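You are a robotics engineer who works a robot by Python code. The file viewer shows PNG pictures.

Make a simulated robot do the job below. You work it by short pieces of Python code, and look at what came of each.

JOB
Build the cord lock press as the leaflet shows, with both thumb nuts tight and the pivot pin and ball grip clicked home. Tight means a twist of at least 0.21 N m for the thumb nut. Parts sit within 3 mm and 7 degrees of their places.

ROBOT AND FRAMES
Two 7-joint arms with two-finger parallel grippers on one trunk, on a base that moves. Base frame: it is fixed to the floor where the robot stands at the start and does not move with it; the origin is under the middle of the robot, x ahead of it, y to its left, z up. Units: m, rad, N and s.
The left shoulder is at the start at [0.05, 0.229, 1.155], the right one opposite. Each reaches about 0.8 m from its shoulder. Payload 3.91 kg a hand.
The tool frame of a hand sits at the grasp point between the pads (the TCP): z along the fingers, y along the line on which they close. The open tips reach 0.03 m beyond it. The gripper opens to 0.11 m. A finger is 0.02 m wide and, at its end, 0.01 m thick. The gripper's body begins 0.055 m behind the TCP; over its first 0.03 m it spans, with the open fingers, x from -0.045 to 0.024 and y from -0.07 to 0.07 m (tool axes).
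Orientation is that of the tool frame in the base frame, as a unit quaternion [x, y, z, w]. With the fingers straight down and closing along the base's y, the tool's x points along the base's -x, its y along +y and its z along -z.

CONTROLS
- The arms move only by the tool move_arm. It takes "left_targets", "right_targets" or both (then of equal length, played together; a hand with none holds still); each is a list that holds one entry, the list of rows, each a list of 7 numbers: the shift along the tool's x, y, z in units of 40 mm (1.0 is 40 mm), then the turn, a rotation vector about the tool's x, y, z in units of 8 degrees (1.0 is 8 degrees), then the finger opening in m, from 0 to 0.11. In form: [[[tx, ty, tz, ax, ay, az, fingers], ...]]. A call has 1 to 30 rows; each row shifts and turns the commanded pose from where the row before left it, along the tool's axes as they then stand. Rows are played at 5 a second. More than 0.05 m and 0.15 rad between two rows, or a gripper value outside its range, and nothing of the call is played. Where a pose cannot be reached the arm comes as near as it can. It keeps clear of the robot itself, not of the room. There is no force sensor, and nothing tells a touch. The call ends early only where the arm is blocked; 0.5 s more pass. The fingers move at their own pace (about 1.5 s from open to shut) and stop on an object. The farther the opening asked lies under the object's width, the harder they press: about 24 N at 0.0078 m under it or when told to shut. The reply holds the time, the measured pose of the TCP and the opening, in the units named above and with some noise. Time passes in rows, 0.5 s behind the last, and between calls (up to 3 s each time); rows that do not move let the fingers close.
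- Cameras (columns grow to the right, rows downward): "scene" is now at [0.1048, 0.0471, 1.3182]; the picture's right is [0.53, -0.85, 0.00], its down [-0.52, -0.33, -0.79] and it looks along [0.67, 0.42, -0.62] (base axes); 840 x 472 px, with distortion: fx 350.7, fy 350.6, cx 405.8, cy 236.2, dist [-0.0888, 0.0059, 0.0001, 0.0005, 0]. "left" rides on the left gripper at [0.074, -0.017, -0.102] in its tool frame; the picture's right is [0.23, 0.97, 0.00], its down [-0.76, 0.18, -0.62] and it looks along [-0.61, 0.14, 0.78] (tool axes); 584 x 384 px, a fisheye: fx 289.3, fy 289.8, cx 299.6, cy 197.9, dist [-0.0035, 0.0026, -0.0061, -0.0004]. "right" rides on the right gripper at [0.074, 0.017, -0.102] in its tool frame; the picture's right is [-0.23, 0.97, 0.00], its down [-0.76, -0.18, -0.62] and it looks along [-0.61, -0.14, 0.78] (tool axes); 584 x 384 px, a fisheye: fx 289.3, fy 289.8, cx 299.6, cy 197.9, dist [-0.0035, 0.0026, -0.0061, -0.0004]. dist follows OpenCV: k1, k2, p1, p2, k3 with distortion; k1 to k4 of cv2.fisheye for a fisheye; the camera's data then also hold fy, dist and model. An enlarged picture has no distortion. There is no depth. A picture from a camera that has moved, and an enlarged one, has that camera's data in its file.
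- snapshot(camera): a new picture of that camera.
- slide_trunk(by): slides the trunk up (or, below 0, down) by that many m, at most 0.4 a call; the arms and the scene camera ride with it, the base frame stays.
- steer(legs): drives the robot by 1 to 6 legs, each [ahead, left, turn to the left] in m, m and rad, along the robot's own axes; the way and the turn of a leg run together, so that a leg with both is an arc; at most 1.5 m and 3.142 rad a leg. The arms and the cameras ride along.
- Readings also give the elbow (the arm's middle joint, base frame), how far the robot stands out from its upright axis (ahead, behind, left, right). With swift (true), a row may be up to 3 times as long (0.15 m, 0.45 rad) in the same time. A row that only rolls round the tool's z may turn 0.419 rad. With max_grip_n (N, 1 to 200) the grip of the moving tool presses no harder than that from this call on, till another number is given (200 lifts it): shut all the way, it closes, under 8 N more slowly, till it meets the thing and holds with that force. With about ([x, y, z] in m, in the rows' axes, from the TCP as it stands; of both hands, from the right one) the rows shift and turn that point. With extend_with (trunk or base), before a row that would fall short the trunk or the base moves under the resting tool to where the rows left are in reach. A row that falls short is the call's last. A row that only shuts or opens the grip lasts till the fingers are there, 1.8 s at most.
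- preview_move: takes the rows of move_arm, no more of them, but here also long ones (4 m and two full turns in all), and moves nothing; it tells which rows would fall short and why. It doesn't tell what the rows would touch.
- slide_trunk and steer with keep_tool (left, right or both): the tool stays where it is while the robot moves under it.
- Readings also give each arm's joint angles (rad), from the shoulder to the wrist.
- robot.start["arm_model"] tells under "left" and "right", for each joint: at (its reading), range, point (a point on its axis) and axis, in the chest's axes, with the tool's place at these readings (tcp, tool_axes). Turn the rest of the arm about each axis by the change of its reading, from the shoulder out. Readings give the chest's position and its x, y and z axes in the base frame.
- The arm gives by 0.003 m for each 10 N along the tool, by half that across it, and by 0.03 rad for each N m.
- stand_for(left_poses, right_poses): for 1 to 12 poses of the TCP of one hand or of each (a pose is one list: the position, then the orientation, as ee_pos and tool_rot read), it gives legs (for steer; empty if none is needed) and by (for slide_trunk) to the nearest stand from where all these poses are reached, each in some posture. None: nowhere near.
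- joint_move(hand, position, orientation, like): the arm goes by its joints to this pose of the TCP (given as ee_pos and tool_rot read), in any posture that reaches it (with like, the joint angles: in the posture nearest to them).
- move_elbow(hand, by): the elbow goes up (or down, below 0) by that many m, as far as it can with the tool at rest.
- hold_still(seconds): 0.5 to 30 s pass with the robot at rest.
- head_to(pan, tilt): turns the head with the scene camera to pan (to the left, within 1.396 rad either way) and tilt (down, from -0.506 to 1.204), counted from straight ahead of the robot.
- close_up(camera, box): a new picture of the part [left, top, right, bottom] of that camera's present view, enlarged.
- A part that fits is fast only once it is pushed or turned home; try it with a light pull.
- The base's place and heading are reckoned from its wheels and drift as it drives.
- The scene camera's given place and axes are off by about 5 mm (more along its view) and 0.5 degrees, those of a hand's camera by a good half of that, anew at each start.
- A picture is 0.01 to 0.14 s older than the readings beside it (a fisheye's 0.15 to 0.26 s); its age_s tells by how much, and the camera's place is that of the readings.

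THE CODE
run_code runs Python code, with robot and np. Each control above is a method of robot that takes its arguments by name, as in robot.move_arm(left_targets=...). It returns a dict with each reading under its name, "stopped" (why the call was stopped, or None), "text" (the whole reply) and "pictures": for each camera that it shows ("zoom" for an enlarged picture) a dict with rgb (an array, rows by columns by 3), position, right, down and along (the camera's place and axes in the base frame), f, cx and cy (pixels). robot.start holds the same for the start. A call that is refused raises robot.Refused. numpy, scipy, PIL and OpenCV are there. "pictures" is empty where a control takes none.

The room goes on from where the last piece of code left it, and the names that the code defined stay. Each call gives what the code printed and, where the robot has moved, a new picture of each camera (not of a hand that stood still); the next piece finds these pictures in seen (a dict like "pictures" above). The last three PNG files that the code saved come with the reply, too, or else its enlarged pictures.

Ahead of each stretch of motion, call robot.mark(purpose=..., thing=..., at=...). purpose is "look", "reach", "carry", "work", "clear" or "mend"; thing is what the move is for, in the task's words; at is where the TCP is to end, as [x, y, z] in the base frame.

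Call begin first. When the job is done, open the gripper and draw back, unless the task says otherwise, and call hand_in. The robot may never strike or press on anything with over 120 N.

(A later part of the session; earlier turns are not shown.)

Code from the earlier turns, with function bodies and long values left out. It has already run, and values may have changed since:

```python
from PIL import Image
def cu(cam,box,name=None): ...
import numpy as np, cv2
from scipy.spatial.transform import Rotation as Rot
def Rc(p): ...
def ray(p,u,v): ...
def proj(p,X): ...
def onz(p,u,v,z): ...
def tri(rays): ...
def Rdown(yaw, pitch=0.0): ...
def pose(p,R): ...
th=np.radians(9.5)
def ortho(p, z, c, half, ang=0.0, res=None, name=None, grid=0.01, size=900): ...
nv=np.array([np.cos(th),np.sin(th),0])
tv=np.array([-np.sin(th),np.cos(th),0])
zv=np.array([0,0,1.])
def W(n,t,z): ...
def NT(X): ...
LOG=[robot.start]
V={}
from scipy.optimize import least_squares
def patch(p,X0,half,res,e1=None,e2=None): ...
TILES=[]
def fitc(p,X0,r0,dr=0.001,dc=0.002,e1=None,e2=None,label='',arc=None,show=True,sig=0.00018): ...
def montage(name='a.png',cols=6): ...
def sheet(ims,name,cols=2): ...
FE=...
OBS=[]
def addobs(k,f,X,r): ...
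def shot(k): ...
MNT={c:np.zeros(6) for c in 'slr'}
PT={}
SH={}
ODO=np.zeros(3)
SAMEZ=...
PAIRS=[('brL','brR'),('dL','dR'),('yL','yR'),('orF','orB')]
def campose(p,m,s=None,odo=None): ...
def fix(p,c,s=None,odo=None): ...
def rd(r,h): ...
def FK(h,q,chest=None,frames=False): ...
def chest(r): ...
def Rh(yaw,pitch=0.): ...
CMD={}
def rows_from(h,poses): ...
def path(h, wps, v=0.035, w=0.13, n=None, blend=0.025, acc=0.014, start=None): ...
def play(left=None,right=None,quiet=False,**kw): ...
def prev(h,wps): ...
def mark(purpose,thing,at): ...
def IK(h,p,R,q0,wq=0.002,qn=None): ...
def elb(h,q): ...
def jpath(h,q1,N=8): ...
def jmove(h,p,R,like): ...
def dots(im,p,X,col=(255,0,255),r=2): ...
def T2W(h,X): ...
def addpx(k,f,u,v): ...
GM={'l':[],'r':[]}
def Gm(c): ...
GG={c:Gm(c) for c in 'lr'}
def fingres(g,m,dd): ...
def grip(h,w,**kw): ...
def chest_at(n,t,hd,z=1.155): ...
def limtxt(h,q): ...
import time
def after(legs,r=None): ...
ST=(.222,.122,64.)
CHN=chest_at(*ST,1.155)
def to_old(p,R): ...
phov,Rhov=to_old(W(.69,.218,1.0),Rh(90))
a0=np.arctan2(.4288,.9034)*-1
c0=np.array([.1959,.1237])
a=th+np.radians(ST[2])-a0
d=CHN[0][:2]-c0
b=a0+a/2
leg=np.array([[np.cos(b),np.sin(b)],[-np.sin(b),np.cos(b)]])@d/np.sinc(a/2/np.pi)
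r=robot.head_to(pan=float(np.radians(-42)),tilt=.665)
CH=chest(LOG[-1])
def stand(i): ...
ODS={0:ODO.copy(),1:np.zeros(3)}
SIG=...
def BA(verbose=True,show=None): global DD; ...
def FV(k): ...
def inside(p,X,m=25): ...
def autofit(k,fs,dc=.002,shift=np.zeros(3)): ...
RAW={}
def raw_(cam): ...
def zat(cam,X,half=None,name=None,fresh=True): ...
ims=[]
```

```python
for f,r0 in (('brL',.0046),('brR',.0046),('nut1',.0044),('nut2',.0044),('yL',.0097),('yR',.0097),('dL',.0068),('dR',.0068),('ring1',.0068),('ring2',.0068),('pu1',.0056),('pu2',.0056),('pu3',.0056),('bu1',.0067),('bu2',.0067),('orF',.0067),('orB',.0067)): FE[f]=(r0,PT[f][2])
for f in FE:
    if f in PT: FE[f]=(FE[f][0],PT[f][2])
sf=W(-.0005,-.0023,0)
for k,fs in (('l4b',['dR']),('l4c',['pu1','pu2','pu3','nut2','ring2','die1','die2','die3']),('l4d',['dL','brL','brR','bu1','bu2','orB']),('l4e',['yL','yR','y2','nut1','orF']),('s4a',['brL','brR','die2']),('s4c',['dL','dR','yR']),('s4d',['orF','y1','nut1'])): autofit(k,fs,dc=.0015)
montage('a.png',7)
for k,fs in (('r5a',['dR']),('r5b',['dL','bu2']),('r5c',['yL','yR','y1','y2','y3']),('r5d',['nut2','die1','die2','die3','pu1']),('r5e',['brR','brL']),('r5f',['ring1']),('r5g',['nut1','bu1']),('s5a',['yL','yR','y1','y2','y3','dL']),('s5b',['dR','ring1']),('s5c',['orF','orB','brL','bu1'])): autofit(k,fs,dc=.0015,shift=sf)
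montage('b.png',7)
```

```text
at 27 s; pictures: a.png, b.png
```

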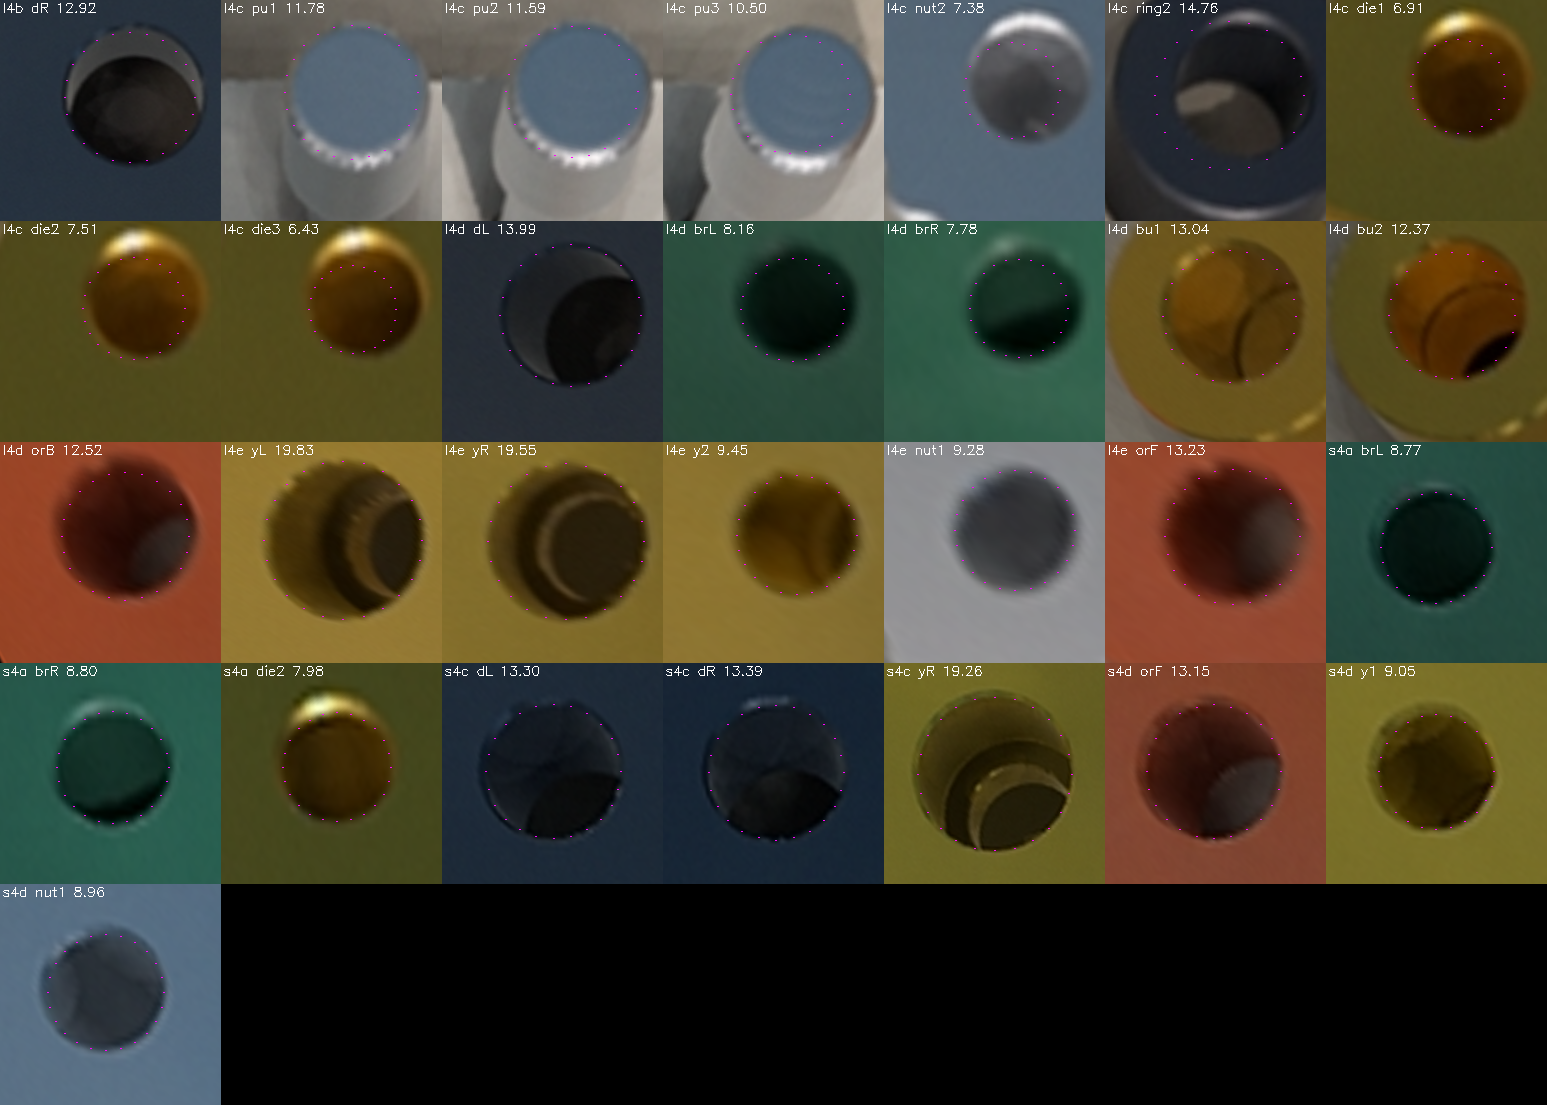

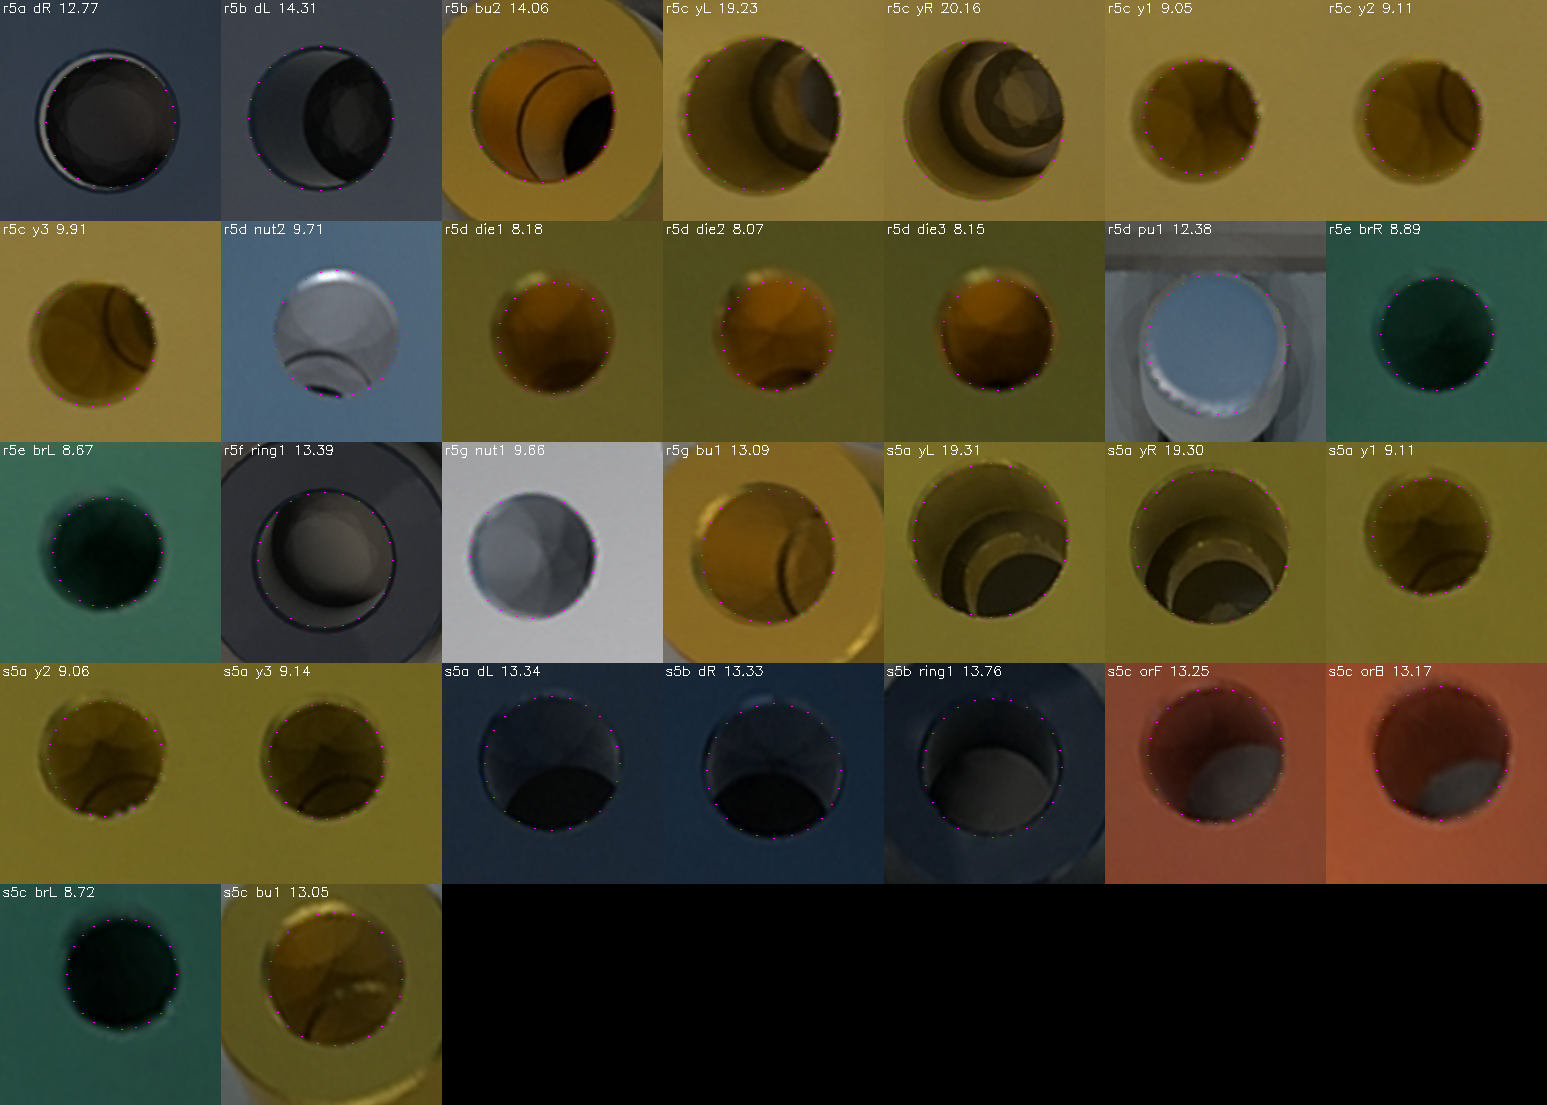

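```python
OBS[:]=[o for o in OBS if not o[0].startswith('l4')]
for k,fs in (('l4b',['dR']),('l4c',['pu1','pu2','pu3','nut2','die1','die2','die3']),('l4d',['dL','brL','brR','bu1','bu2','orB']),('l4e',['yL','yR','y2','nut1','orF'])): autofit(k,fs,dc=.0015,shift=W(.0017,-.0024,0))
TILES.clear()
addpx('s5d','tipR',1509-840,652-584)
p,R=rd(LOG[-1],'right'); GM['r'].append((R.inv().apply(V['r5a']['position']-p),R.inv()*Rot.from_matrix(Rc(V['r5a']))))
pf,Rf=FK('right',LOG[-1]['right_joint angles'],CH); print(GM['r'][-1][0],GM['r'][-1][1].as_rotvec(),(pf-p)*1e3)
t0=time.time(); BA(); print(time.time()-t0, fingres.nu)
```

```text
[ 0.0731  0.0185 -0.1055] [-0.4766 -0.6055  1.7227] [-0.7199  0.4183 -0.4749]
cost 43.7 n 145 rms 0.18 D 0.12368 odo [-0.0015  0.0004 -0.0069 -0.0018  0.0009 -0.0046]
s [-8.3 -3.  -1.5  6.1  0.3 -4.2] [0.9 1.1 1.1 1.4 1.5 1.2]
l [-0.1  1.9 -5.6  1.1  2.2 -1.4] [0.3 0.5 1.  1.6 1.7 1.3]
r [ 0.5 -2.4 -0.9 -0.5  3.1 -5.5] [0.3 0.4 0.9 1.3 1.3 1.2]
[('r1b', 'pu3', 0.7), ('l1b', 'pu2', 0.5), ('s1c', 'ring1', 0.5), ('l1a', 'bu2', 0.5), ('l1b', 'pu1', 0.5)]
('l', 0) [ 0.2 -0.3  0.3 -0.3 -0.4 -0.4]
('l', 1) [-0.3 -0.3  0.   0.  -0.2 -1. ]
('l', 2) [-0.3 -0.4 -0.5 -0.1  0.4 -0.3]
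('l', 4) [-0.4  1.2 -0.3  0.7  0.7  1.5]
('r', 0) [ 0.   0.3  0.1 -0.3  0.1  0.7]
('r', 1) [ 0.5 -0.6  0.6  0.6 -0.5 -0.2]
('r', 5) [ 0.2  0.1 -0.4  0.5 -0.4 -0.4]
('s', 0) [-0.2 -0.   0.2 -0.4  0.3 -0.2]
('s', 1) [ 0.1 -0.   0.1  0.4 -0.4 -0.2]
('s', 2) [ 0.  0.  0.  0. -0.  0.]
('s', 4) [ 0.4  0.2 -0.1  0.1 -0.2 -0.1]
('s', 5) [-0.2 -0.1 -0.1 -0.4 -0.1  0.5]
brL [0.8314 0.3604 0.8376] [0.8 0.9 1.2]
brR [0.842  0.2372 0.8376] [0.8 0.8 1.2]
bu1 [0.7295 0.3953 0.8424] [0.8 0.9 1.2]
bu2 [0.7332 0.2665 0.8424] [0.7 0.8 1.2]
dL [0.6759 0.2778 0.8414] [0.7 0.8 1.2]
dR [0.6748 0.1541 0.8414] [0.7 0.7 1.2]
die1 [0.8057 0.1861 0.8475] [0.8 0.8 1.2]
die2 [0.8243 0.1788 0.8475] [0.8 0.8 1.2]
die3 [0.8428 0.1715 0.8475] [0.9 0.8 1.2]
nut1 [0.6686 0.3846 0.8385] [0.7 0.9 1.2]
nut2 [0.8272 0.1101 0.8385] [0.9 0.8 1.2]
orB [0.8271 0.4545 0.8317] [0.9 1.1 1.3]
orF [0.7035 0.4532 0.8317] [0.8 1.  1.3]
plg [0.7679 0.1931 0.8611] [0.8 0.8 1.3]
pu1 [0.7676 0.1439 0.8638] [0.8 0.8 1.2]
pu2 [0.7672 0.1021 0.8639] [0.8 0.8 1.2]
pu3 [0.7673 0.0603 0.864 ] [0.8 0.8 1.2]
ring1 [0.6096 0.1879 0.8322] [0.7 0.7 1.2]
ring2 [0.8272 0.0462 0.8322] [1.1 0.9 1.2]
tipL [1.0061 0.1621 0.9642] [1.3 1.  1.1]
tipR [1.0058 0.0384 0.9642] [1.3 1.  1.1]
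y1 [0.615  0.3295 0.8453] [0.7 0.8 1.2]
y2 [0.6148 0.3096 0.8453] [0.7 0.8 1.2]
y3 [0.6146 0.2898 0.8454] [0.7 0.8 1.2]
yL [0.6154 0.3715 0.8453] [0.7 0.8 1.2]
yR [0.6143 0.2478 0.8453] [0.7 0.7 1.2]
2.2746191024780273 [0.0098 0.0556 0.0297]
at 27 s; pictures: none, as the robot has not moved
```

```python
def toolfromcam(p,c='r'):
    R=Rot.from_matrix(Rc(p))*Rot.from_matrix(GG[c][1]).inv(); return p['position']-R.apply(GG[c][0]),R
p1,R1=toolfromcam(V['r5a']); p2,R2=rd(LOG[-1],'right'); p3,R3=rd(LOG[-2],'right')
print(NT(p1),NT(p2),NT(p3),[(NT((R*Rh(90).inv()).as_rotvec())*1e3).round(1) for R in (R1,R2,R3)])
yaw=np.mean([(R*Rh(90).inv()).as_rotvec()[2] for R in (R1,R2,R3)])
pp=np.mean([p1,p2,p3],0); pp[2]=phov[2]
CMD['right']=[pp,Rot.from_euler('z',yaw)*Rot.from_rotvec([0,0,0])*Rh(90),.11]
CMD['left'][:2]=rd(LOG[-1],'left')
def go(wps,settle=1,h='right',quiet=False,kw={},**k):
    q=path(h,wps,**k); q+=[q[-1]]*settle
    r=play(**{h:q},quiet=quiet,**kw); P=r['pictures'].get(h)
    if P is not None and not quiet:
        p,R=toolfromcam(P,h[0]); print('   cam-based err',(NT(p-CMD[h][0])*1e3).round(1),(NT((R*CMD[h][1].inv()).as_rotvec())*1e3).round(1),'age',P['age_s'],'chest',NT(np.array(r['chest position'])))
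    return r
def yawof(a,b): d=NT(PT[a]-PT[b]); return np.degrees(np.arctan2(d[1],d[0]))
gD=(PT['dL']+PT['dR'])/2-.002*tv; gD[2]=.863; RD=Rh(yawof('dL','dR'))
print(NT(gD),yawof('dL','dR'))
mark('reach','dark window plate',gD)
r=go([(gD+.05*zv,RD,.068),(gD,)],v=.03)
```

```text
[0.688  0.2214 0.999 ] [0.689  0.221  0.9985] [0.6889 0.2208 0.9986] [array([1.1, 3.5, 3.1]), array([0.5, 5.6, 4. ]), array([-1.1,  4.3,  4. ])]
[0.6754 0.214  0.863 ] 89.48002496478074
t=28.9 right cmd [0.6754 0.214  0.863 ] err mm [-1.5  0.   0.9] rot mrad [-1.  2.  5.] w 0.0678 q [0.986, 1.628, -1.396, 2.297, 1.318, -1.244, 0.267]
at 29 s; pictures: scene, right
```

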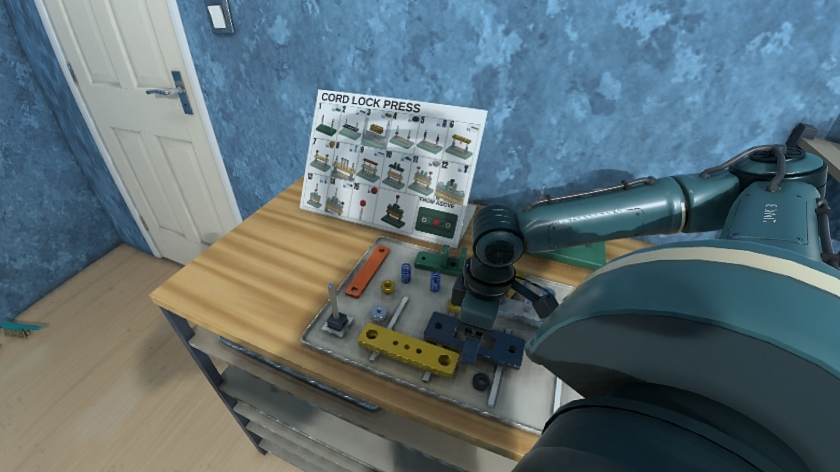

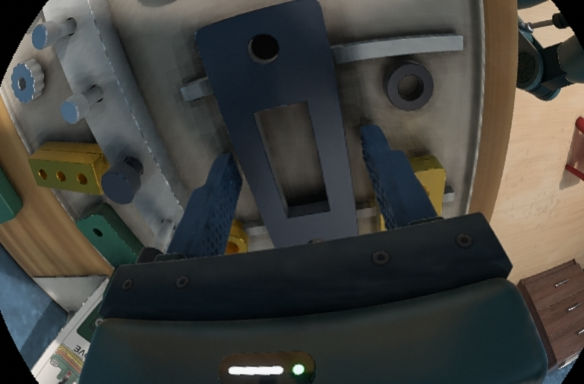

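```python
print(LOG[-1]['pictures'].keys(),seen['right']['age_s'],LOG[-1]['chest position'])
def camerr(h='right'):
    P=raw_(h); p,R=toolfromcam(P,h[0]); e=(NT(p-CMD[h][0])*1e3).round(1),(NT((R*CMD[h][1].inv()).as_rotvec())*1e3).round(1); print('   cam-based err',*e,'age',P['age_s']); return P
camerr()
IDX=[6]
def look(fs,cam='right',dc=.0015,half=None,new=True):
    if new: IDX[0]+=1
    raw_(cam)
    for j,f in enumerate(fs):
        k='%s%d_%s'%(cam[0],IDX[0],f); V[k]=zat(cam,PT[f],half,fresh=False); autofit(k,[f],dc=dc)
look(['dR','ring1','die1','die2','die3','nut2','pu1','pu2','brR'])
look(['yL','y2','orF','orB','brL','ring1'],'scene',new=False)
montage('a.png',5); BA(False,['dR','dL','ring1','tipL','tipR'])
```

```text
dict_keys([]) 0.247 [0.1966, 0.1576, 1.1507]
   cam-based err [-1.6 -0.  -2.1] [0.1 5.1 4.9] age 0.247
cost 69.8 n 160 rms 0.24 D 0.12387 odo [-0.0015 -0.0004 -0.0059 -0.0015  0.0004 -0.0038]
s [-8.  -2.4 -1.9  6.5 -0.2 -4.1] [0.9 1.  1.1 1.3 1.4 1.2]
l [-0.2  1.8 -5.5  1.   3.  -1.1] [0.3 0.5 0.9 1.6 1.7 1.2]
r [ 0.4 -2.3 -1.  -0.2  3.  -5.2] [0.3 0.4 0.9 1.3 1.2 1.2]
[('r7_die2', 'die2', 1.5), ('r7_brR', 'brR', 1.1), ('r1b', 'pu3', 0.7), ('r1a', 'ring1', 0.6), ('s1c', 'ring1', 0.5)]
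('r', 7) [ 0.  -0.1  1.  -0.4  0.5 -1.7]
('s', 7) [-0.2 -0.1 -0.  -0.   0.1  0. ]
dL [0.6761 0.2781 0.8407] [0.5 0.6 1.1]
dR [0.675  0.1542 0.8407] [0.5 0.6 1.1]
ring1 [0.6098 0.1879 0.8313] [0.5 0.6 1.1]
tipL [1.0066 0.1624 0.9638] [1.2 0.9 1.1]
tipR [1.0064 0.0385 0.9638] [1.2 0.9 1.1]
at 29 s; pictures: a.png
```

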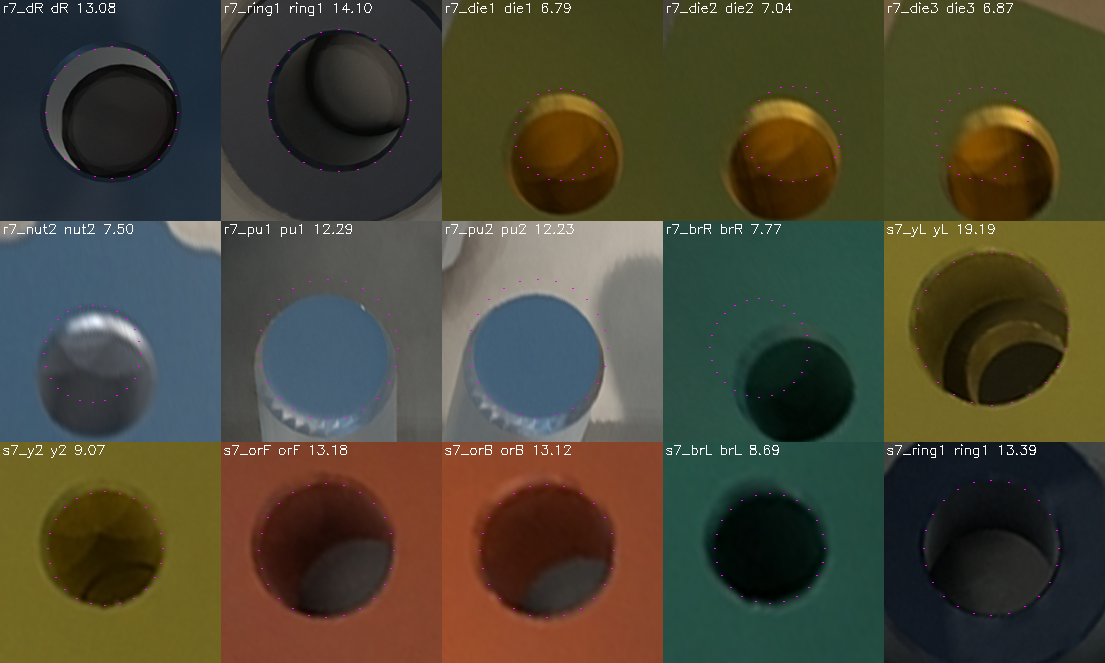

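```python
OBS[:]=[o for o in OBS if not (o[0].startswith('r7') and o[1] not in('dR','ring1'))]
SH[('r',7)]=np.r_[0,0,.003,0,0,0]
for f in ['die1','die2','die3','nut2','pu1','pu2','brR']: autofit('r7_'+f,[f],dc=.002)
montage('a.png',7)
SIG['r']=np.r_[.0012,.0012,.0012,.0015,.0015,.0015]; SIG['l']=SIG['r']
BA(False,['dR','dL','ring1','tipL','tipR'])
print({k:(v*1e3).round(1) for k,v in SH.items() if k[0]=='r'})
r=LOG[-1]; pf,Rf=FK('right',r['right_joint angles'],chest(r)); print(NT(pf-CMD['right'][0])*1e3)
```

```text
cost 45.2 n 160 rms 0.17 D 0.12388 odo [-0.0016  0.0002 -0.0064 -0.0013  0.0008 -0.0041]
s [-8.1 -2.7 -1.4  5.5  0.3 -4.5] [1.  1.1 1.4 1.4 1.6 1.3]
l [-0.1  1.8 -5.2  1.2  2.  -1.7] [0.4 0.5 1.  1.8 1.9 1.4]
r [ 0.7 -2.6 -0.8 -1.4  1.7 -6.3] [0.3 0.4 1.  1.4 1.4 1.3]
[('l1b', 'pu1', 0.5), ('l1b', 'pu2', 0.5), ('s1c', 'ring1', 0.5), ('r1a', 'ring1', 0.5), ('r1b', 'pu3', 0.5)]
('r', 7) [ 0.2 -0.3  1.5  1.4 -0.9 -0.8]
('s', 7) [-0.1 -0.  -0.1  0.   0.1 -0. ]
dL [0.6763 0.2781 0.8401] [0.7 0.8 1.3]
dR [0.6753 0.1542 0.8401] [0.8 0.8 1.3]
ring1 [0.61   0.1879 0.8309] [0.7 0.8 1.3]
tipL [1.0067 0.1623 0.9632] [1.6 1.1 1.3]
tipR [1.0066 0.0384 0.9632] [1.6 1.1 1.3]
{('r', 0): array([ 0.1,  0.2,  0.2, -0.2,  0.2,  0.8]), ('r', 1): array([ 0.5, -1. ,  1. ,  0.9,  0.1,  0.1]), ('r', 5): array([ 0.6,  0.3, -1.2,  0. ,  0.1, -0. ]), ('r', 7): array([ 0.2, -0.3,  1.5,  1.4, -0.9, -0.8])}
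[-1.9037  0.0162 -0.9182]
at 29 s; pictures: a.png
```

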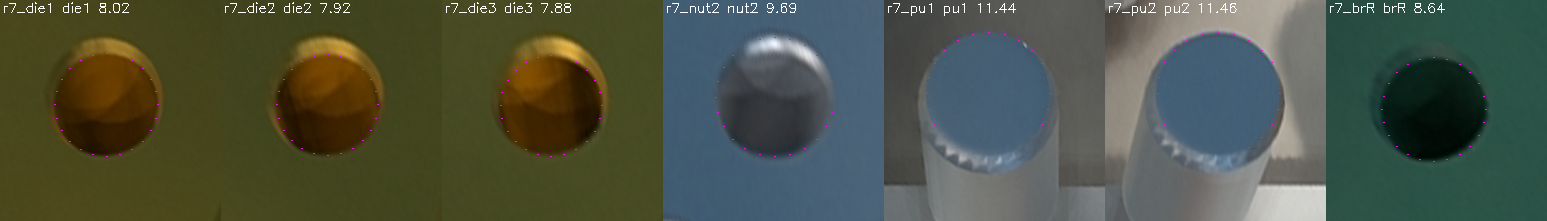

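```python
r=grip('right',0.); camerr()
pf,Rf=FK('right',r['right_joint angles'],chest(r)); print(NT(pf-CMD['right'][0])*1e3)
look(['ring1','die1','die2','die3','nut2','pu1','pu2','brR'],dc=.003)
montage('a.png',8); BA(False,[])
```

```text
t=30.0 right cmd [0.6754 0.214  0.863 ] err mm [-1.4 -0.5  1. ] rot mrad [-1.  2.  5.] w 0.0557 q [0.984, 1.63, -1.396, 2.299, 1.316, -1.244, 0.267]
   cam-based err [-1.4 -0.5 -2.1] [0.7 3.8 4. ] age 0.249
[-2.0076 -1.0021 -1.0694]
cost 47.1 n 168 rms 0.17 D 0.12397 odo [-0.0017  0.0001 -0.0063 -0.0012  0.0007 -0.0041]
s [-8.1 -2.6 -1.6  5.3  0.3 -4.5] [1.  1.1 1.3 1.4 1.6 1.3]
l [-0.1  1.8 -5.2  1.2  1.9 -1.8] [0.4 0.5 1.  1.8 1.8 1.4]
r [ 0.8 -2.6 -0.9 -1.8  1.3 -6.4] [0.3 0.4 1.  1.3 1.4 1.3]
[('l1b', 'pu2', 0.6), ('l1b', 'pu1', 0.5), ('s1c', 'ring1', 0.5), ('r1a', 'ring1', 0.5), ('r1b', 'pu3', 0.5)]
('r', 7) [ 0.3 -0.4  1.3  0.8 -0.5 -0.6]
('r', 8) [-0.   0.1  0.8  1.1 -0.7 -0.4]
('s', 7) [-0.1 -0.  -0.1  0.   0.1 -0. ]
at 30 s; pictures: scene, right, a.png
```

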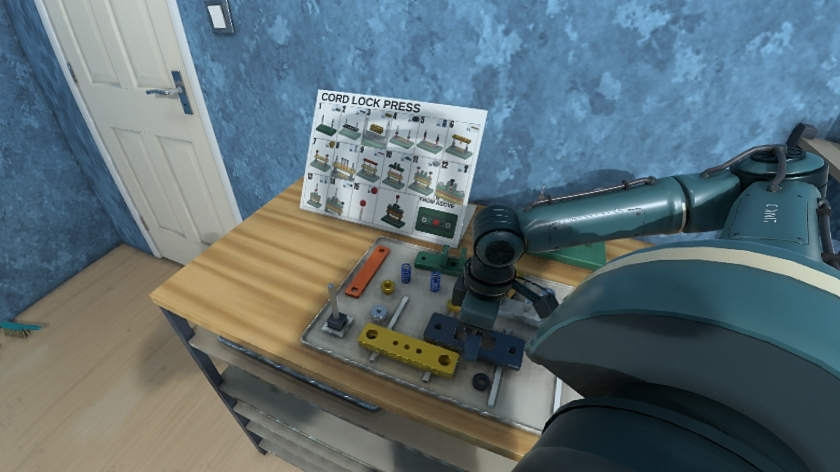

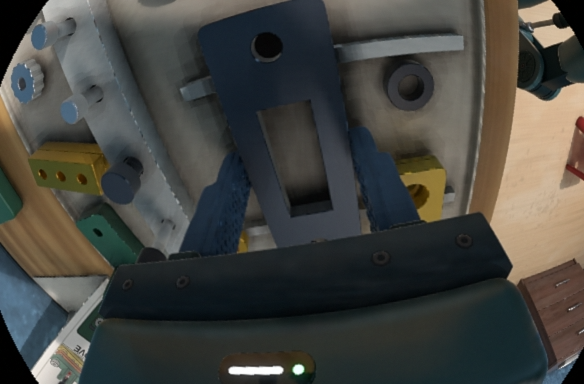

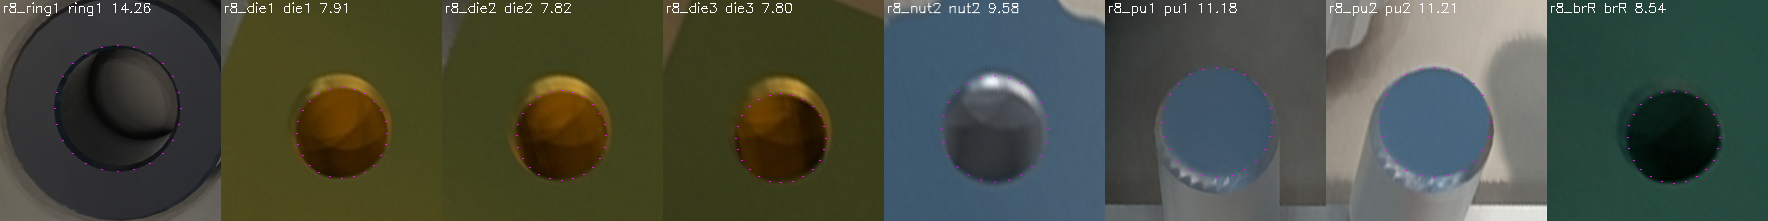

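```python
CMD['right'][1]=Rot.from_rotvec(.003*tv+.002*zv)*CMD['right'][1]; CMD['right'][0]=CMD['right'][0]+W(-.0007,-.0002,-.001)
Cc=(PT['tipL']+PT['tipR'])/2
mark('carry','dark window plate, onto the posts',[Cc[0],Cc[1],.87])
RP=Rh(yawof('tipL','tipR'))
r=go([(CMD['right'][0]+.07*zv,),(W(.885,.105,1.02),RP)],v=.035); camerr()
look(['tipL','tipR'],dc=.003); look(['yL','y2','orF','orB','brL','ring1'],'scene',new=False)
montage('a.png',8)
```

```text
t=32.8 right cmd [0.885 0.105 1.02 ] err mm [0.8 0.8 0. ] rot mrad [-1.  2. -3.] w 0.0557 q [1.196, 1.868, -1.124, 1.649, 1.688, -1.649, -0.637]
   cam-based err [-0.4  0.5 -2. ] [ 1.8  3.2 -3.9] age 0.254
at 33 s; pictures: scene, right, a.png
```

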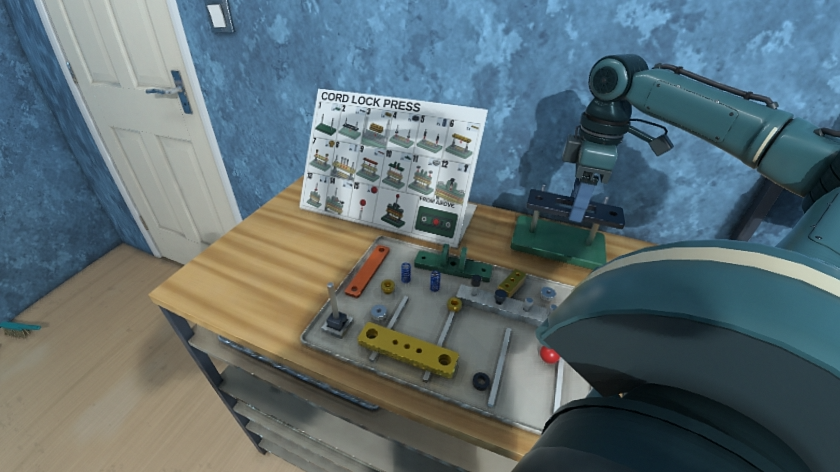

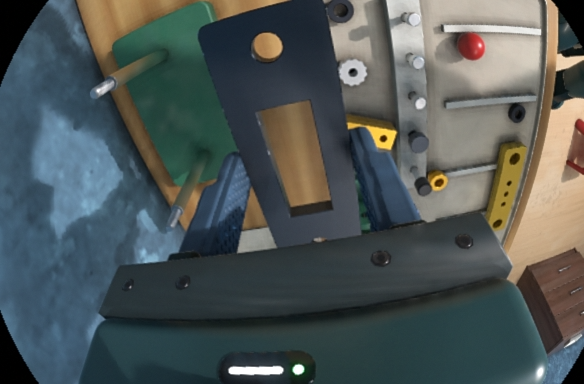

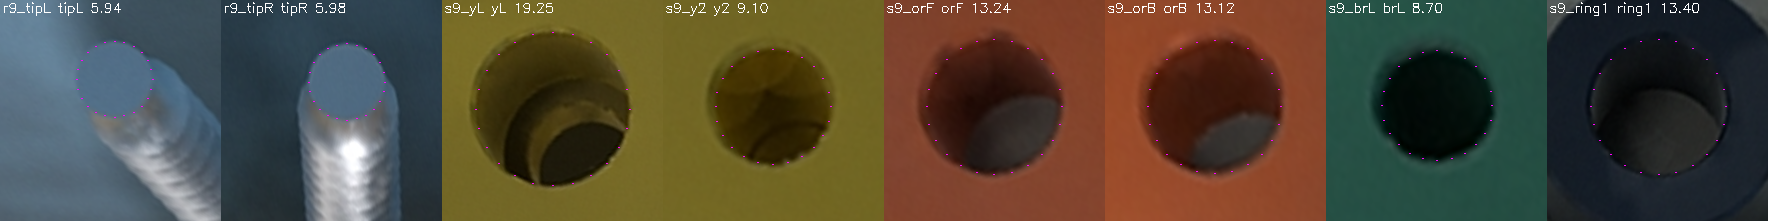

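```python
look(['nut2','pu1','pu2','pu3','die1','yR','y2','yL','bu2','ring1'],dc=.003,new=False)
montage('a.png',10); BA(False,['tipL','tipR'])
print(NT(PT['tipL']-PT['tipR']))
def intool(p,c='r'):
    # the same picture with the camera placed in the tool frame
    o,R=GG[c]; m=MNT[c]; o=o+R@m[:3]; R=R@Rot.from_rotvec(m[3:]).as_matrix(); q=dict(p); q.update(position=o,right=R[:,0],down=R[:,1],along=R[:,2]); return q
ex,ey,ez=np.eye(3)
H1=cu('right',[215,0,325,110]); H2=cu('right',[230,85,380,250])
h1,h2=intool(H1),intool(H2)
for z in (.021,.022,.023):
    X,r=fitc(h1,[.060,0,z],.0064,dr=.0003,dc=.003,e1=ey,e2=-ex,label='dR'); print(X,r)
TILES.clear()
im,N,_,_=patch(h2,[-.015,0,.022],.055,.0001,ey,-ex); Image.fromarray(im).save('b.png')
sheet([zat('scene',PT['tipL']-.03*zv,50)['rgb'],zat('scene',PT['tipR']-.03*zv,50)['rgb']],'c.png')
```

```text
cost 51.8 n 186 rms 0.17 D 0.12410 odo [-0.0018 -0.0002 -0.0062 -0.001   0.0004 -0.0041]
s [-8.  -2.4 -2.   5.8  0.2 -4.4] [1.  1.1 1.3 1.3 1.5 1.2]
l [-0.1  1.8 -5.2  0.8  2.2 -1.5] [0.3 0.5 1.  1.7 1.8 1.3]
r [ 0.6 -2.7 -0.8 -2.   2.2 -6.1] [0.3 0.4 1.  1.2 1.3 1.3]
[('s1c', 'ring1', 0.5), ('r1b', 'pu3', 0.5), ('l4c', 'pu1', 0.5), ('r1b', 'pu2', 0.5), ('r1a', 'ring1', 0.4)]
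('r', 8) [ 0.2 -0.1  1.   1.1 -0.9 -0.3]
('r', 9) [-0.7  0.4 -0.6  0.1  1.6 -0.2]
('s', 9) [-0.   0.  -0.1  0.   0.1  0. ]
tipL [1.0076 0.1618 0.9629] [0.9 0.8 1.1]
tipR [1.0073 0.0377 0.9629] [1.  0.9 1.1]
[0.0003 0.1241 0.    ]
[0.0601 0.0002 0.021 ] 0.006619698479633547
[0.0599 0.     0.022 ] 0.006671525346638289
[ 0.0598 -0.0001  0.023 ] 0.0067232471767925935
at 33 s; pictures: b.png, c.png
```

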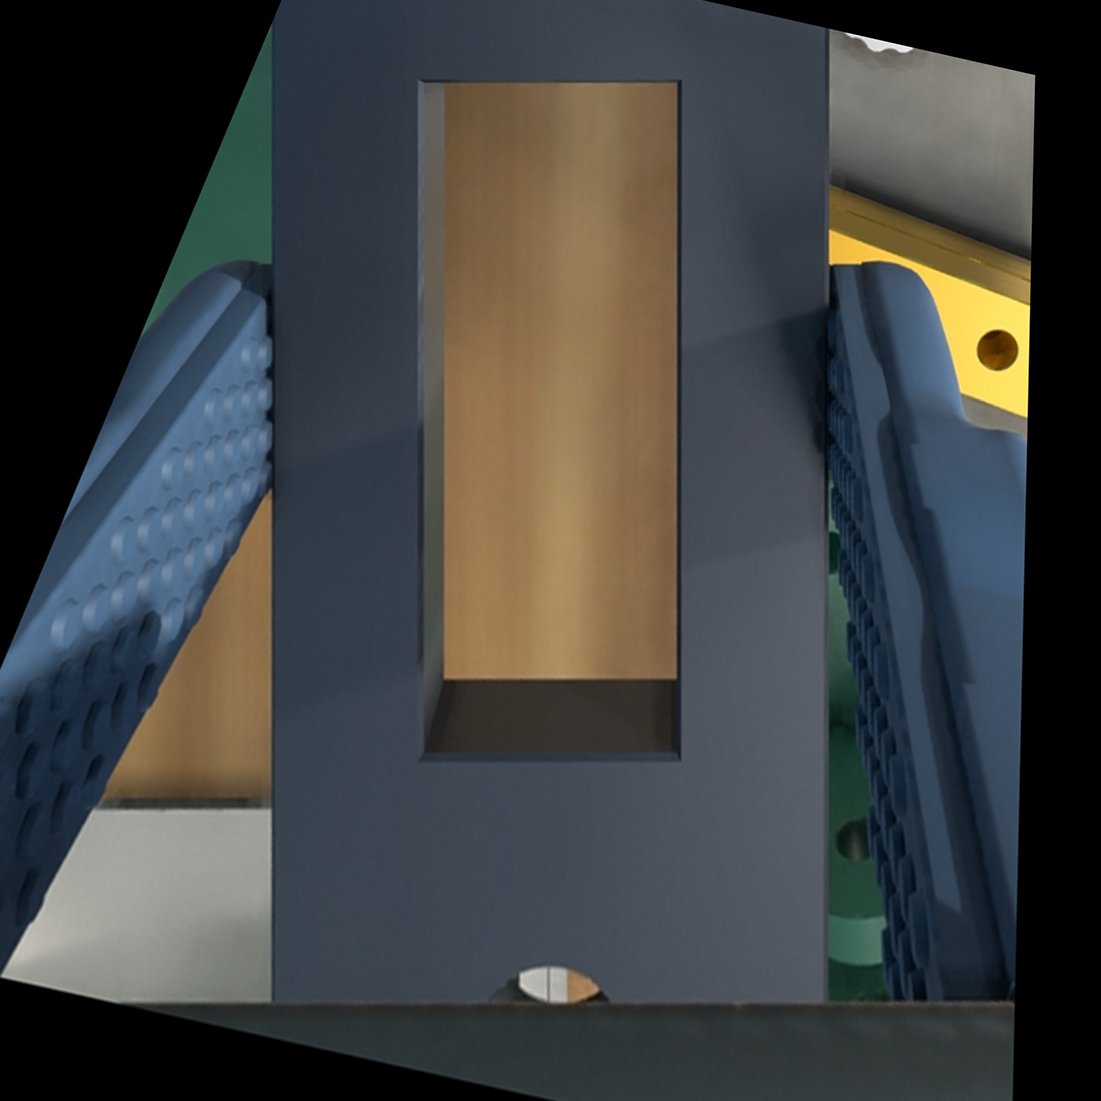

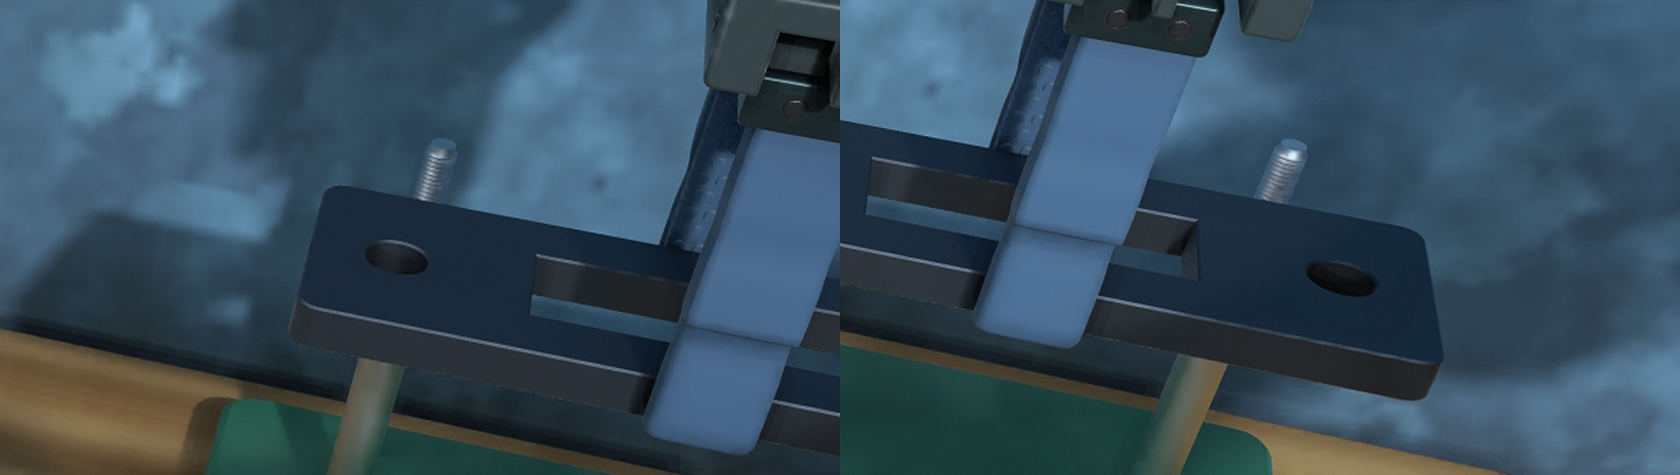

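```python
def truetool(k):
    p=FV(k); t=intool(p); R=Rot.from_matrix(Rc(p)@Rc(t).T); return p['position']-R.apply(t['position']),R
ERR=[np.zeros(3),Rot.identity()]
def seterr(p,R,txt=''):
    ERR[0]=p-CMD['right'][0]; ERR[1]=R*CMD['right'][1].inv(); print(txt,'true-cmd',(NT(ERR[0])*1e3).round(2),(NT(ERR[1].as_rotvec())*1e3).round(1))
seterr(*truetool('r9_tipL'))
def aim(p,R): return p-ERR[0],ERR[1].inv()*R
def tcp_for(X,R,xt): return X-R.apply(xt)
Cc=(PT['tipL']+PT['tipR'])/2; RP=Rh(yawof('tipL','tipR'))
hold=np.array([-.0021,0,.032])
tgt=aim(tcp_for(Cc+.004*zv,RP,hold),RP)
r=go([(tgt[0]+.012*zv-.01*nv,tgt[1]),tgt],v=.03,acc=.012); camerr()
def curtool():
    return CMD['right'][0]+ERR[0],ERR[1]*CMD['right'][1]
def asworld(p,tool=None):
    P,R=tool or curtool(); t=intool(p); Rm=R.as_matrix()@Rc(t); q=dict(p); q.update(position=P+R.apply(t['position']),right=Rm[:,0],down=Rm[:,1],along=Rm[:,2]); return q
H=cu('right',[215,0,315,100]); h=asworld(H)
im,N,_,_=patch(h,PT['tipR'],.012,.00004); cv2.drawMarker(im,(N,N),(255,0,255),0,30,1); 
X,r_=fitc(h,PT['tipR'],.003,dr=.0003,dc=.002); print((NT(X-PT['tipR'])*1e3).round(2),r_); TILES.clear()
Image.fromarray(im).save('a.png')
sheet([zat('scene',PT['tipL'],50)['rgb'],zat('scene',PT['tipR'],50)['rgb']],'c.png')
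```

```text
true-cmd [-1.18  0.96 -2.55] [ 2.1  4.8 -4.1]
t=35.3 right cmd [1.0087 0.0967 1.0014] err mm [-0.9 -2.1  0.8] rot mrad [ 0.  1. -7.] w 0.0557 q [1.183, 1.52, -0.977, 0.946, 1.429, -1.724, -1.038]
   cam-based err [-1.2 -1.7 -0.7] [ 0.2  1.  -8.1] age 0.259
[-1.95  2.09  0.  ] 0.002897742302358398
at 35 s; pictures: scene, right, a.png, c.png
```

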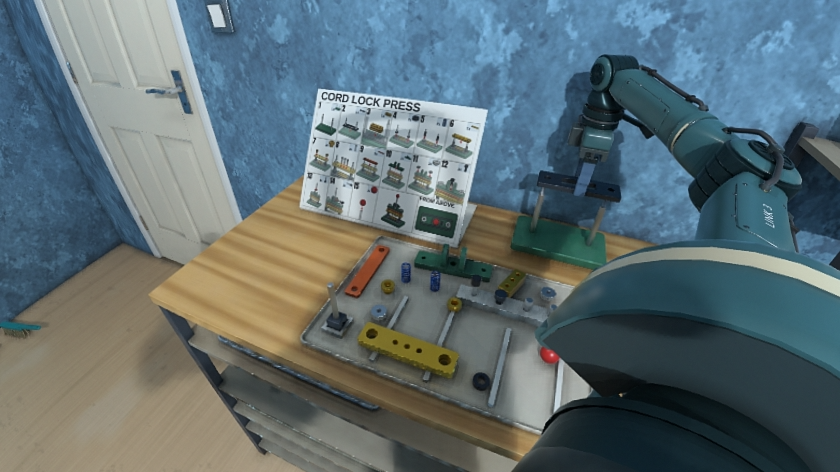

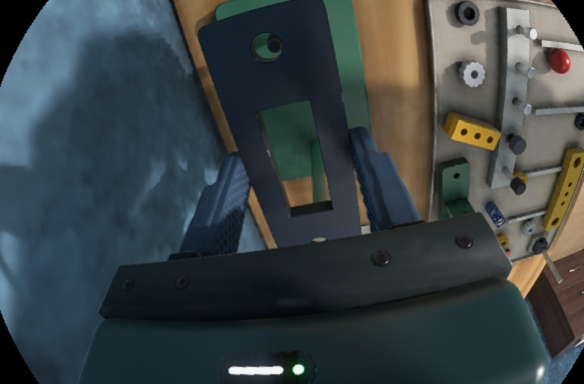

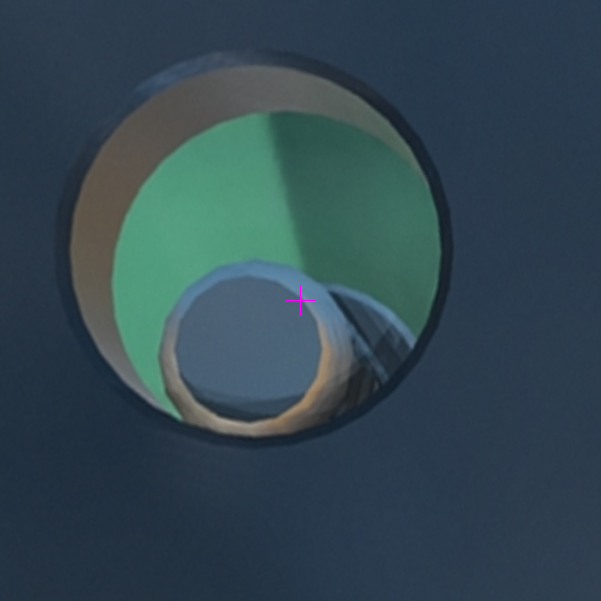

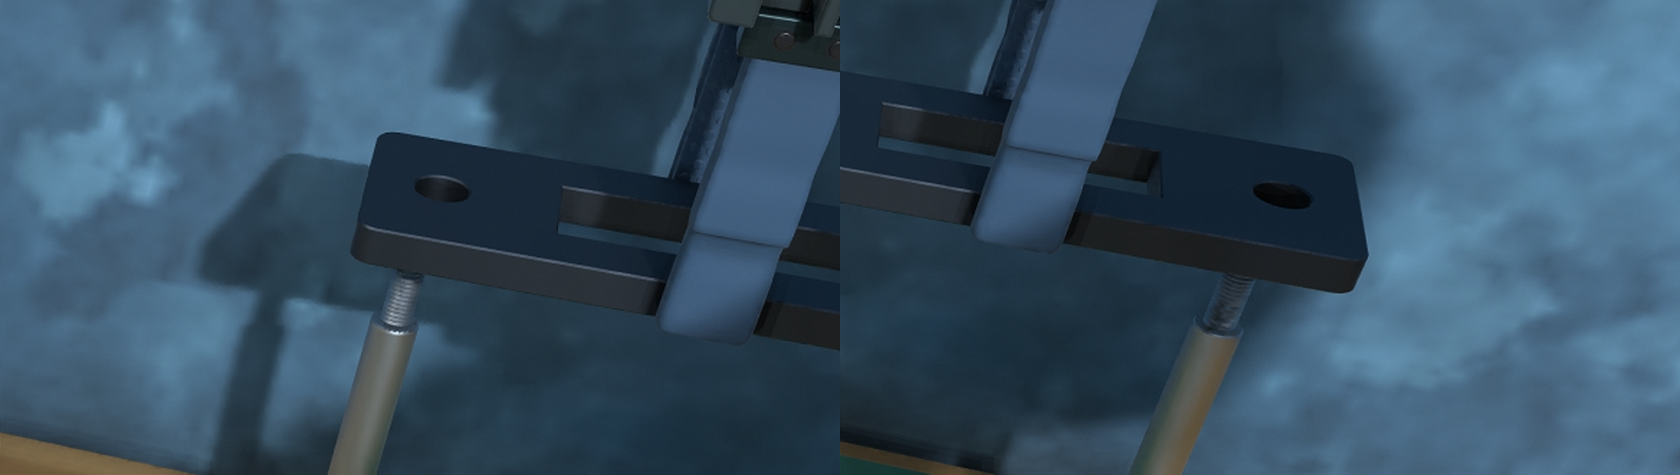

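```python
look(['tipR','nut2','pu1','pu2','pu3','die1','die3','brR','ring2','yR'],dc=.004)
montage('a.png',10); BA(False,['tipL','tipR'])
k10='r%d_tipR'%IDX[0]; seterr(*truetool(k10))
print({k:(v*1e3).round(1) for k,v in SH.items() if k[0]=='r'})
```

```text
cost 53.9 n 196 rms 0.17 D 0.12400 odo [-0.0018  0.     -0.0064 -0.0012  0.0005 -0.0042]
s [-8.1 -2.5 -1.8  5.7  0.5 -4.2] [0.9 1.  1.3 1.3 1.4 1.2]
l [-0.1  1.8 -5.2  0.9  1.8 -1.3] [0.3 0.5 1.  1.7 1.8 1.3]
r [ 0.6 -2.7 -0.8 -1.9  2.1 -5.8] [0.2 0.4 1.  1.1 1.2 1.2]
[('r1b', 'pu3', 0.6), ('s1c', 'ring1', 0.5), ('r1b', 'pu2', 0.5), ('l4c', 'pu1', 0.5), ('r1a', 'ring1', 0.4)]
('r', 9) [-1.1  0.2 -0.6  0.3  1.7 -0.4]
('r', 10) [ 1.1  0.6 -0.7 -0.2 -0.1  0.4]
('s', 9) [-0.  -0.  -0.1 -0.   0.1 -0. ]
tipL [1.007  0.1615 0.9631] [0.8 0.8 1.1]
tipR [1.0066 0.0375 0.9632] [0.8 0.8 1.1]
 true-cmd [-0.09 -1.34 -1.33] [-0.   0.9 -7.6]
{('r', 0): array([ 0.1,  0.1,  0.1, -0.4,  0.4,  0.7]), ('r', 1): array([ 0.4, -1.1,  0.9,  0.9,  0.3,  0.1]), ('r', 5): array([ 0.7, -0. , -1.2, -0.2, -0.2,  0. ]), ('r', 7): array([ 0.3, -0.6,  1.6,  0.8, -0.9, -0.7]), ('r', 8): array([ 0. , -0.1,  1.2,  1.1, -0.9, -0.4]), ('r', 9): array([-1.1,  0.2, -0.6,  0.3,  1.7, -0.4]), ('r', 10): array([ 1.1,  0.6, -0.7, -0.2, -0.1,  0.4])}
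at 35 s; pictures: none, as the robot has not moved
```

```python
Cc=(PT['tipL']+PT['tipR'])/2; RP=Rh(yawof('tipL','tipR'))
def over(X,z): return np.array([X[0],X[1],z])
def plate_at(z): return aim(tcp_for(over(Cc,z),RP,hold),RP)
r=go([plate_at(.9645),plate_at(.9405)],v=.008,acc=.004,blend=.002,settle=2); camerr()
FE['tipR']=(.003,.963); FE['tipL']=(.003,.963)
def locate(fs,dc=.003,name='a.png',sig=(.0015,.0015,.0008,.003,.003,.005),upd=True):
    raw_('right'); tool=curtool(); D=[];Xs=[]
    for f in fs:
        X0,r0=(PT[f],FE[f][0]) if isinstance(f,str) else f
        u,v=proj(asworld(RAW['right'],tool),X0)[0]
        if not(8<u<576 and 8<v<376): print('outside',f); continue
        u=np.clip(u,49,535);v=np.clip(v,49,335)
        P=cu('right',[int(u-49),int(v-49),int(u+49),int(v+49)]); h=asworld(P,tool)
        X,r_=fitc(h,X0,r0,dr=.0005,dc=dc,label=f if isinstance(f,str) else ''); d=tool[1].inv().apply(X-h['position']); D.append(d/np.linalg.norm(d)); Xs.append(X0)
    D=np.array(D);Xs=np.array(Xs); o=intool(P)['position']; pg,Rg=toolfromcam(RAW['right'])
    def f(x):
        p=tool[0]+x[:3]; R=Rot.from_rotvec(x[3:])*tool[1]; v=Xs-(p+R.apply(o)); e=np.cross(v,R.apply(D)); dist=np.linalg.norm(v,axis=1)
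        e=e/(.00008+.0006*dist)[:,None]; en=np.linalg.norm(e,axis=1,keepdims=True); e=e/np.sqrt(np.sqrt(1+(en/2)**2))
        return np.r_[e.ravel(),x/np.array(sig)/1.5,(p-pg)/.0013,(R*Rg.inv()).as_rotvec()/.0015]
    s=least_squares(f,np.zeros(6),x_scale=.001); p=tool[0]+s.x[:3]; R=Rot.from_rotvec(s.x[3:])*tool[1]
    v=Xs-(p+R.apply(o)); print('moved',(NT(s.x[:3])*1e3).round(2),(NT(s.x[3:])*1e3).round(1),'res',(np.linalg.norm(np.cross(v,R.apply(D)),axis=1)*1e3).round(2))
    if upd: seterr(p,R)
    if name: montage(name,8)
    else: TILES.clear()
    return p,R
p,R=locate(['tipR','nut2','pu1','pu2','pu3','die1','die3','brR'])
for f,x in (('tipR',.0599),('tipL',-.0641)): print(f,(NT(p+R.apply([x,0,.032])-PT[f])*1e3).round(2))
sheet([zat('scene',PT['tipL']-.02*zv,40)['rgb'],zat('scene',PT['tipR']-.02*zv,40)['rgb'],cu('right',[215,0,315,100])['rgb']],'c.png')
```

```text
t=36.8 right cmd [1.0069 0.0988 0.9738] err mm [-0.4 -0.2  2.1] rot mrad [-5. -3. -0.] w 0.0557 q [1.112, 1.536, -1.021, 0.97, 1.503, -1.635, -1.026]
   cam-based err [-0.4 -1.5 -0.8] [-2.5 -1.6 -1.8] age 0.228
moved [-0.43 -0.04  1.05] [-2.4 -1.6  6. ] res [0.03 0.06 0.06 0.14 0.05 0.12 0.07 0.11]
 true-cmd [-0.52 -1.37 -0.28] [-2.5 -0.7 -1.6]
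tipR [ -0.01  -0.12 -21.47]
tipL [ -0.76  -0.12 -21.74]
at 37 s; pictures: scene, right, a.png, c.png
```

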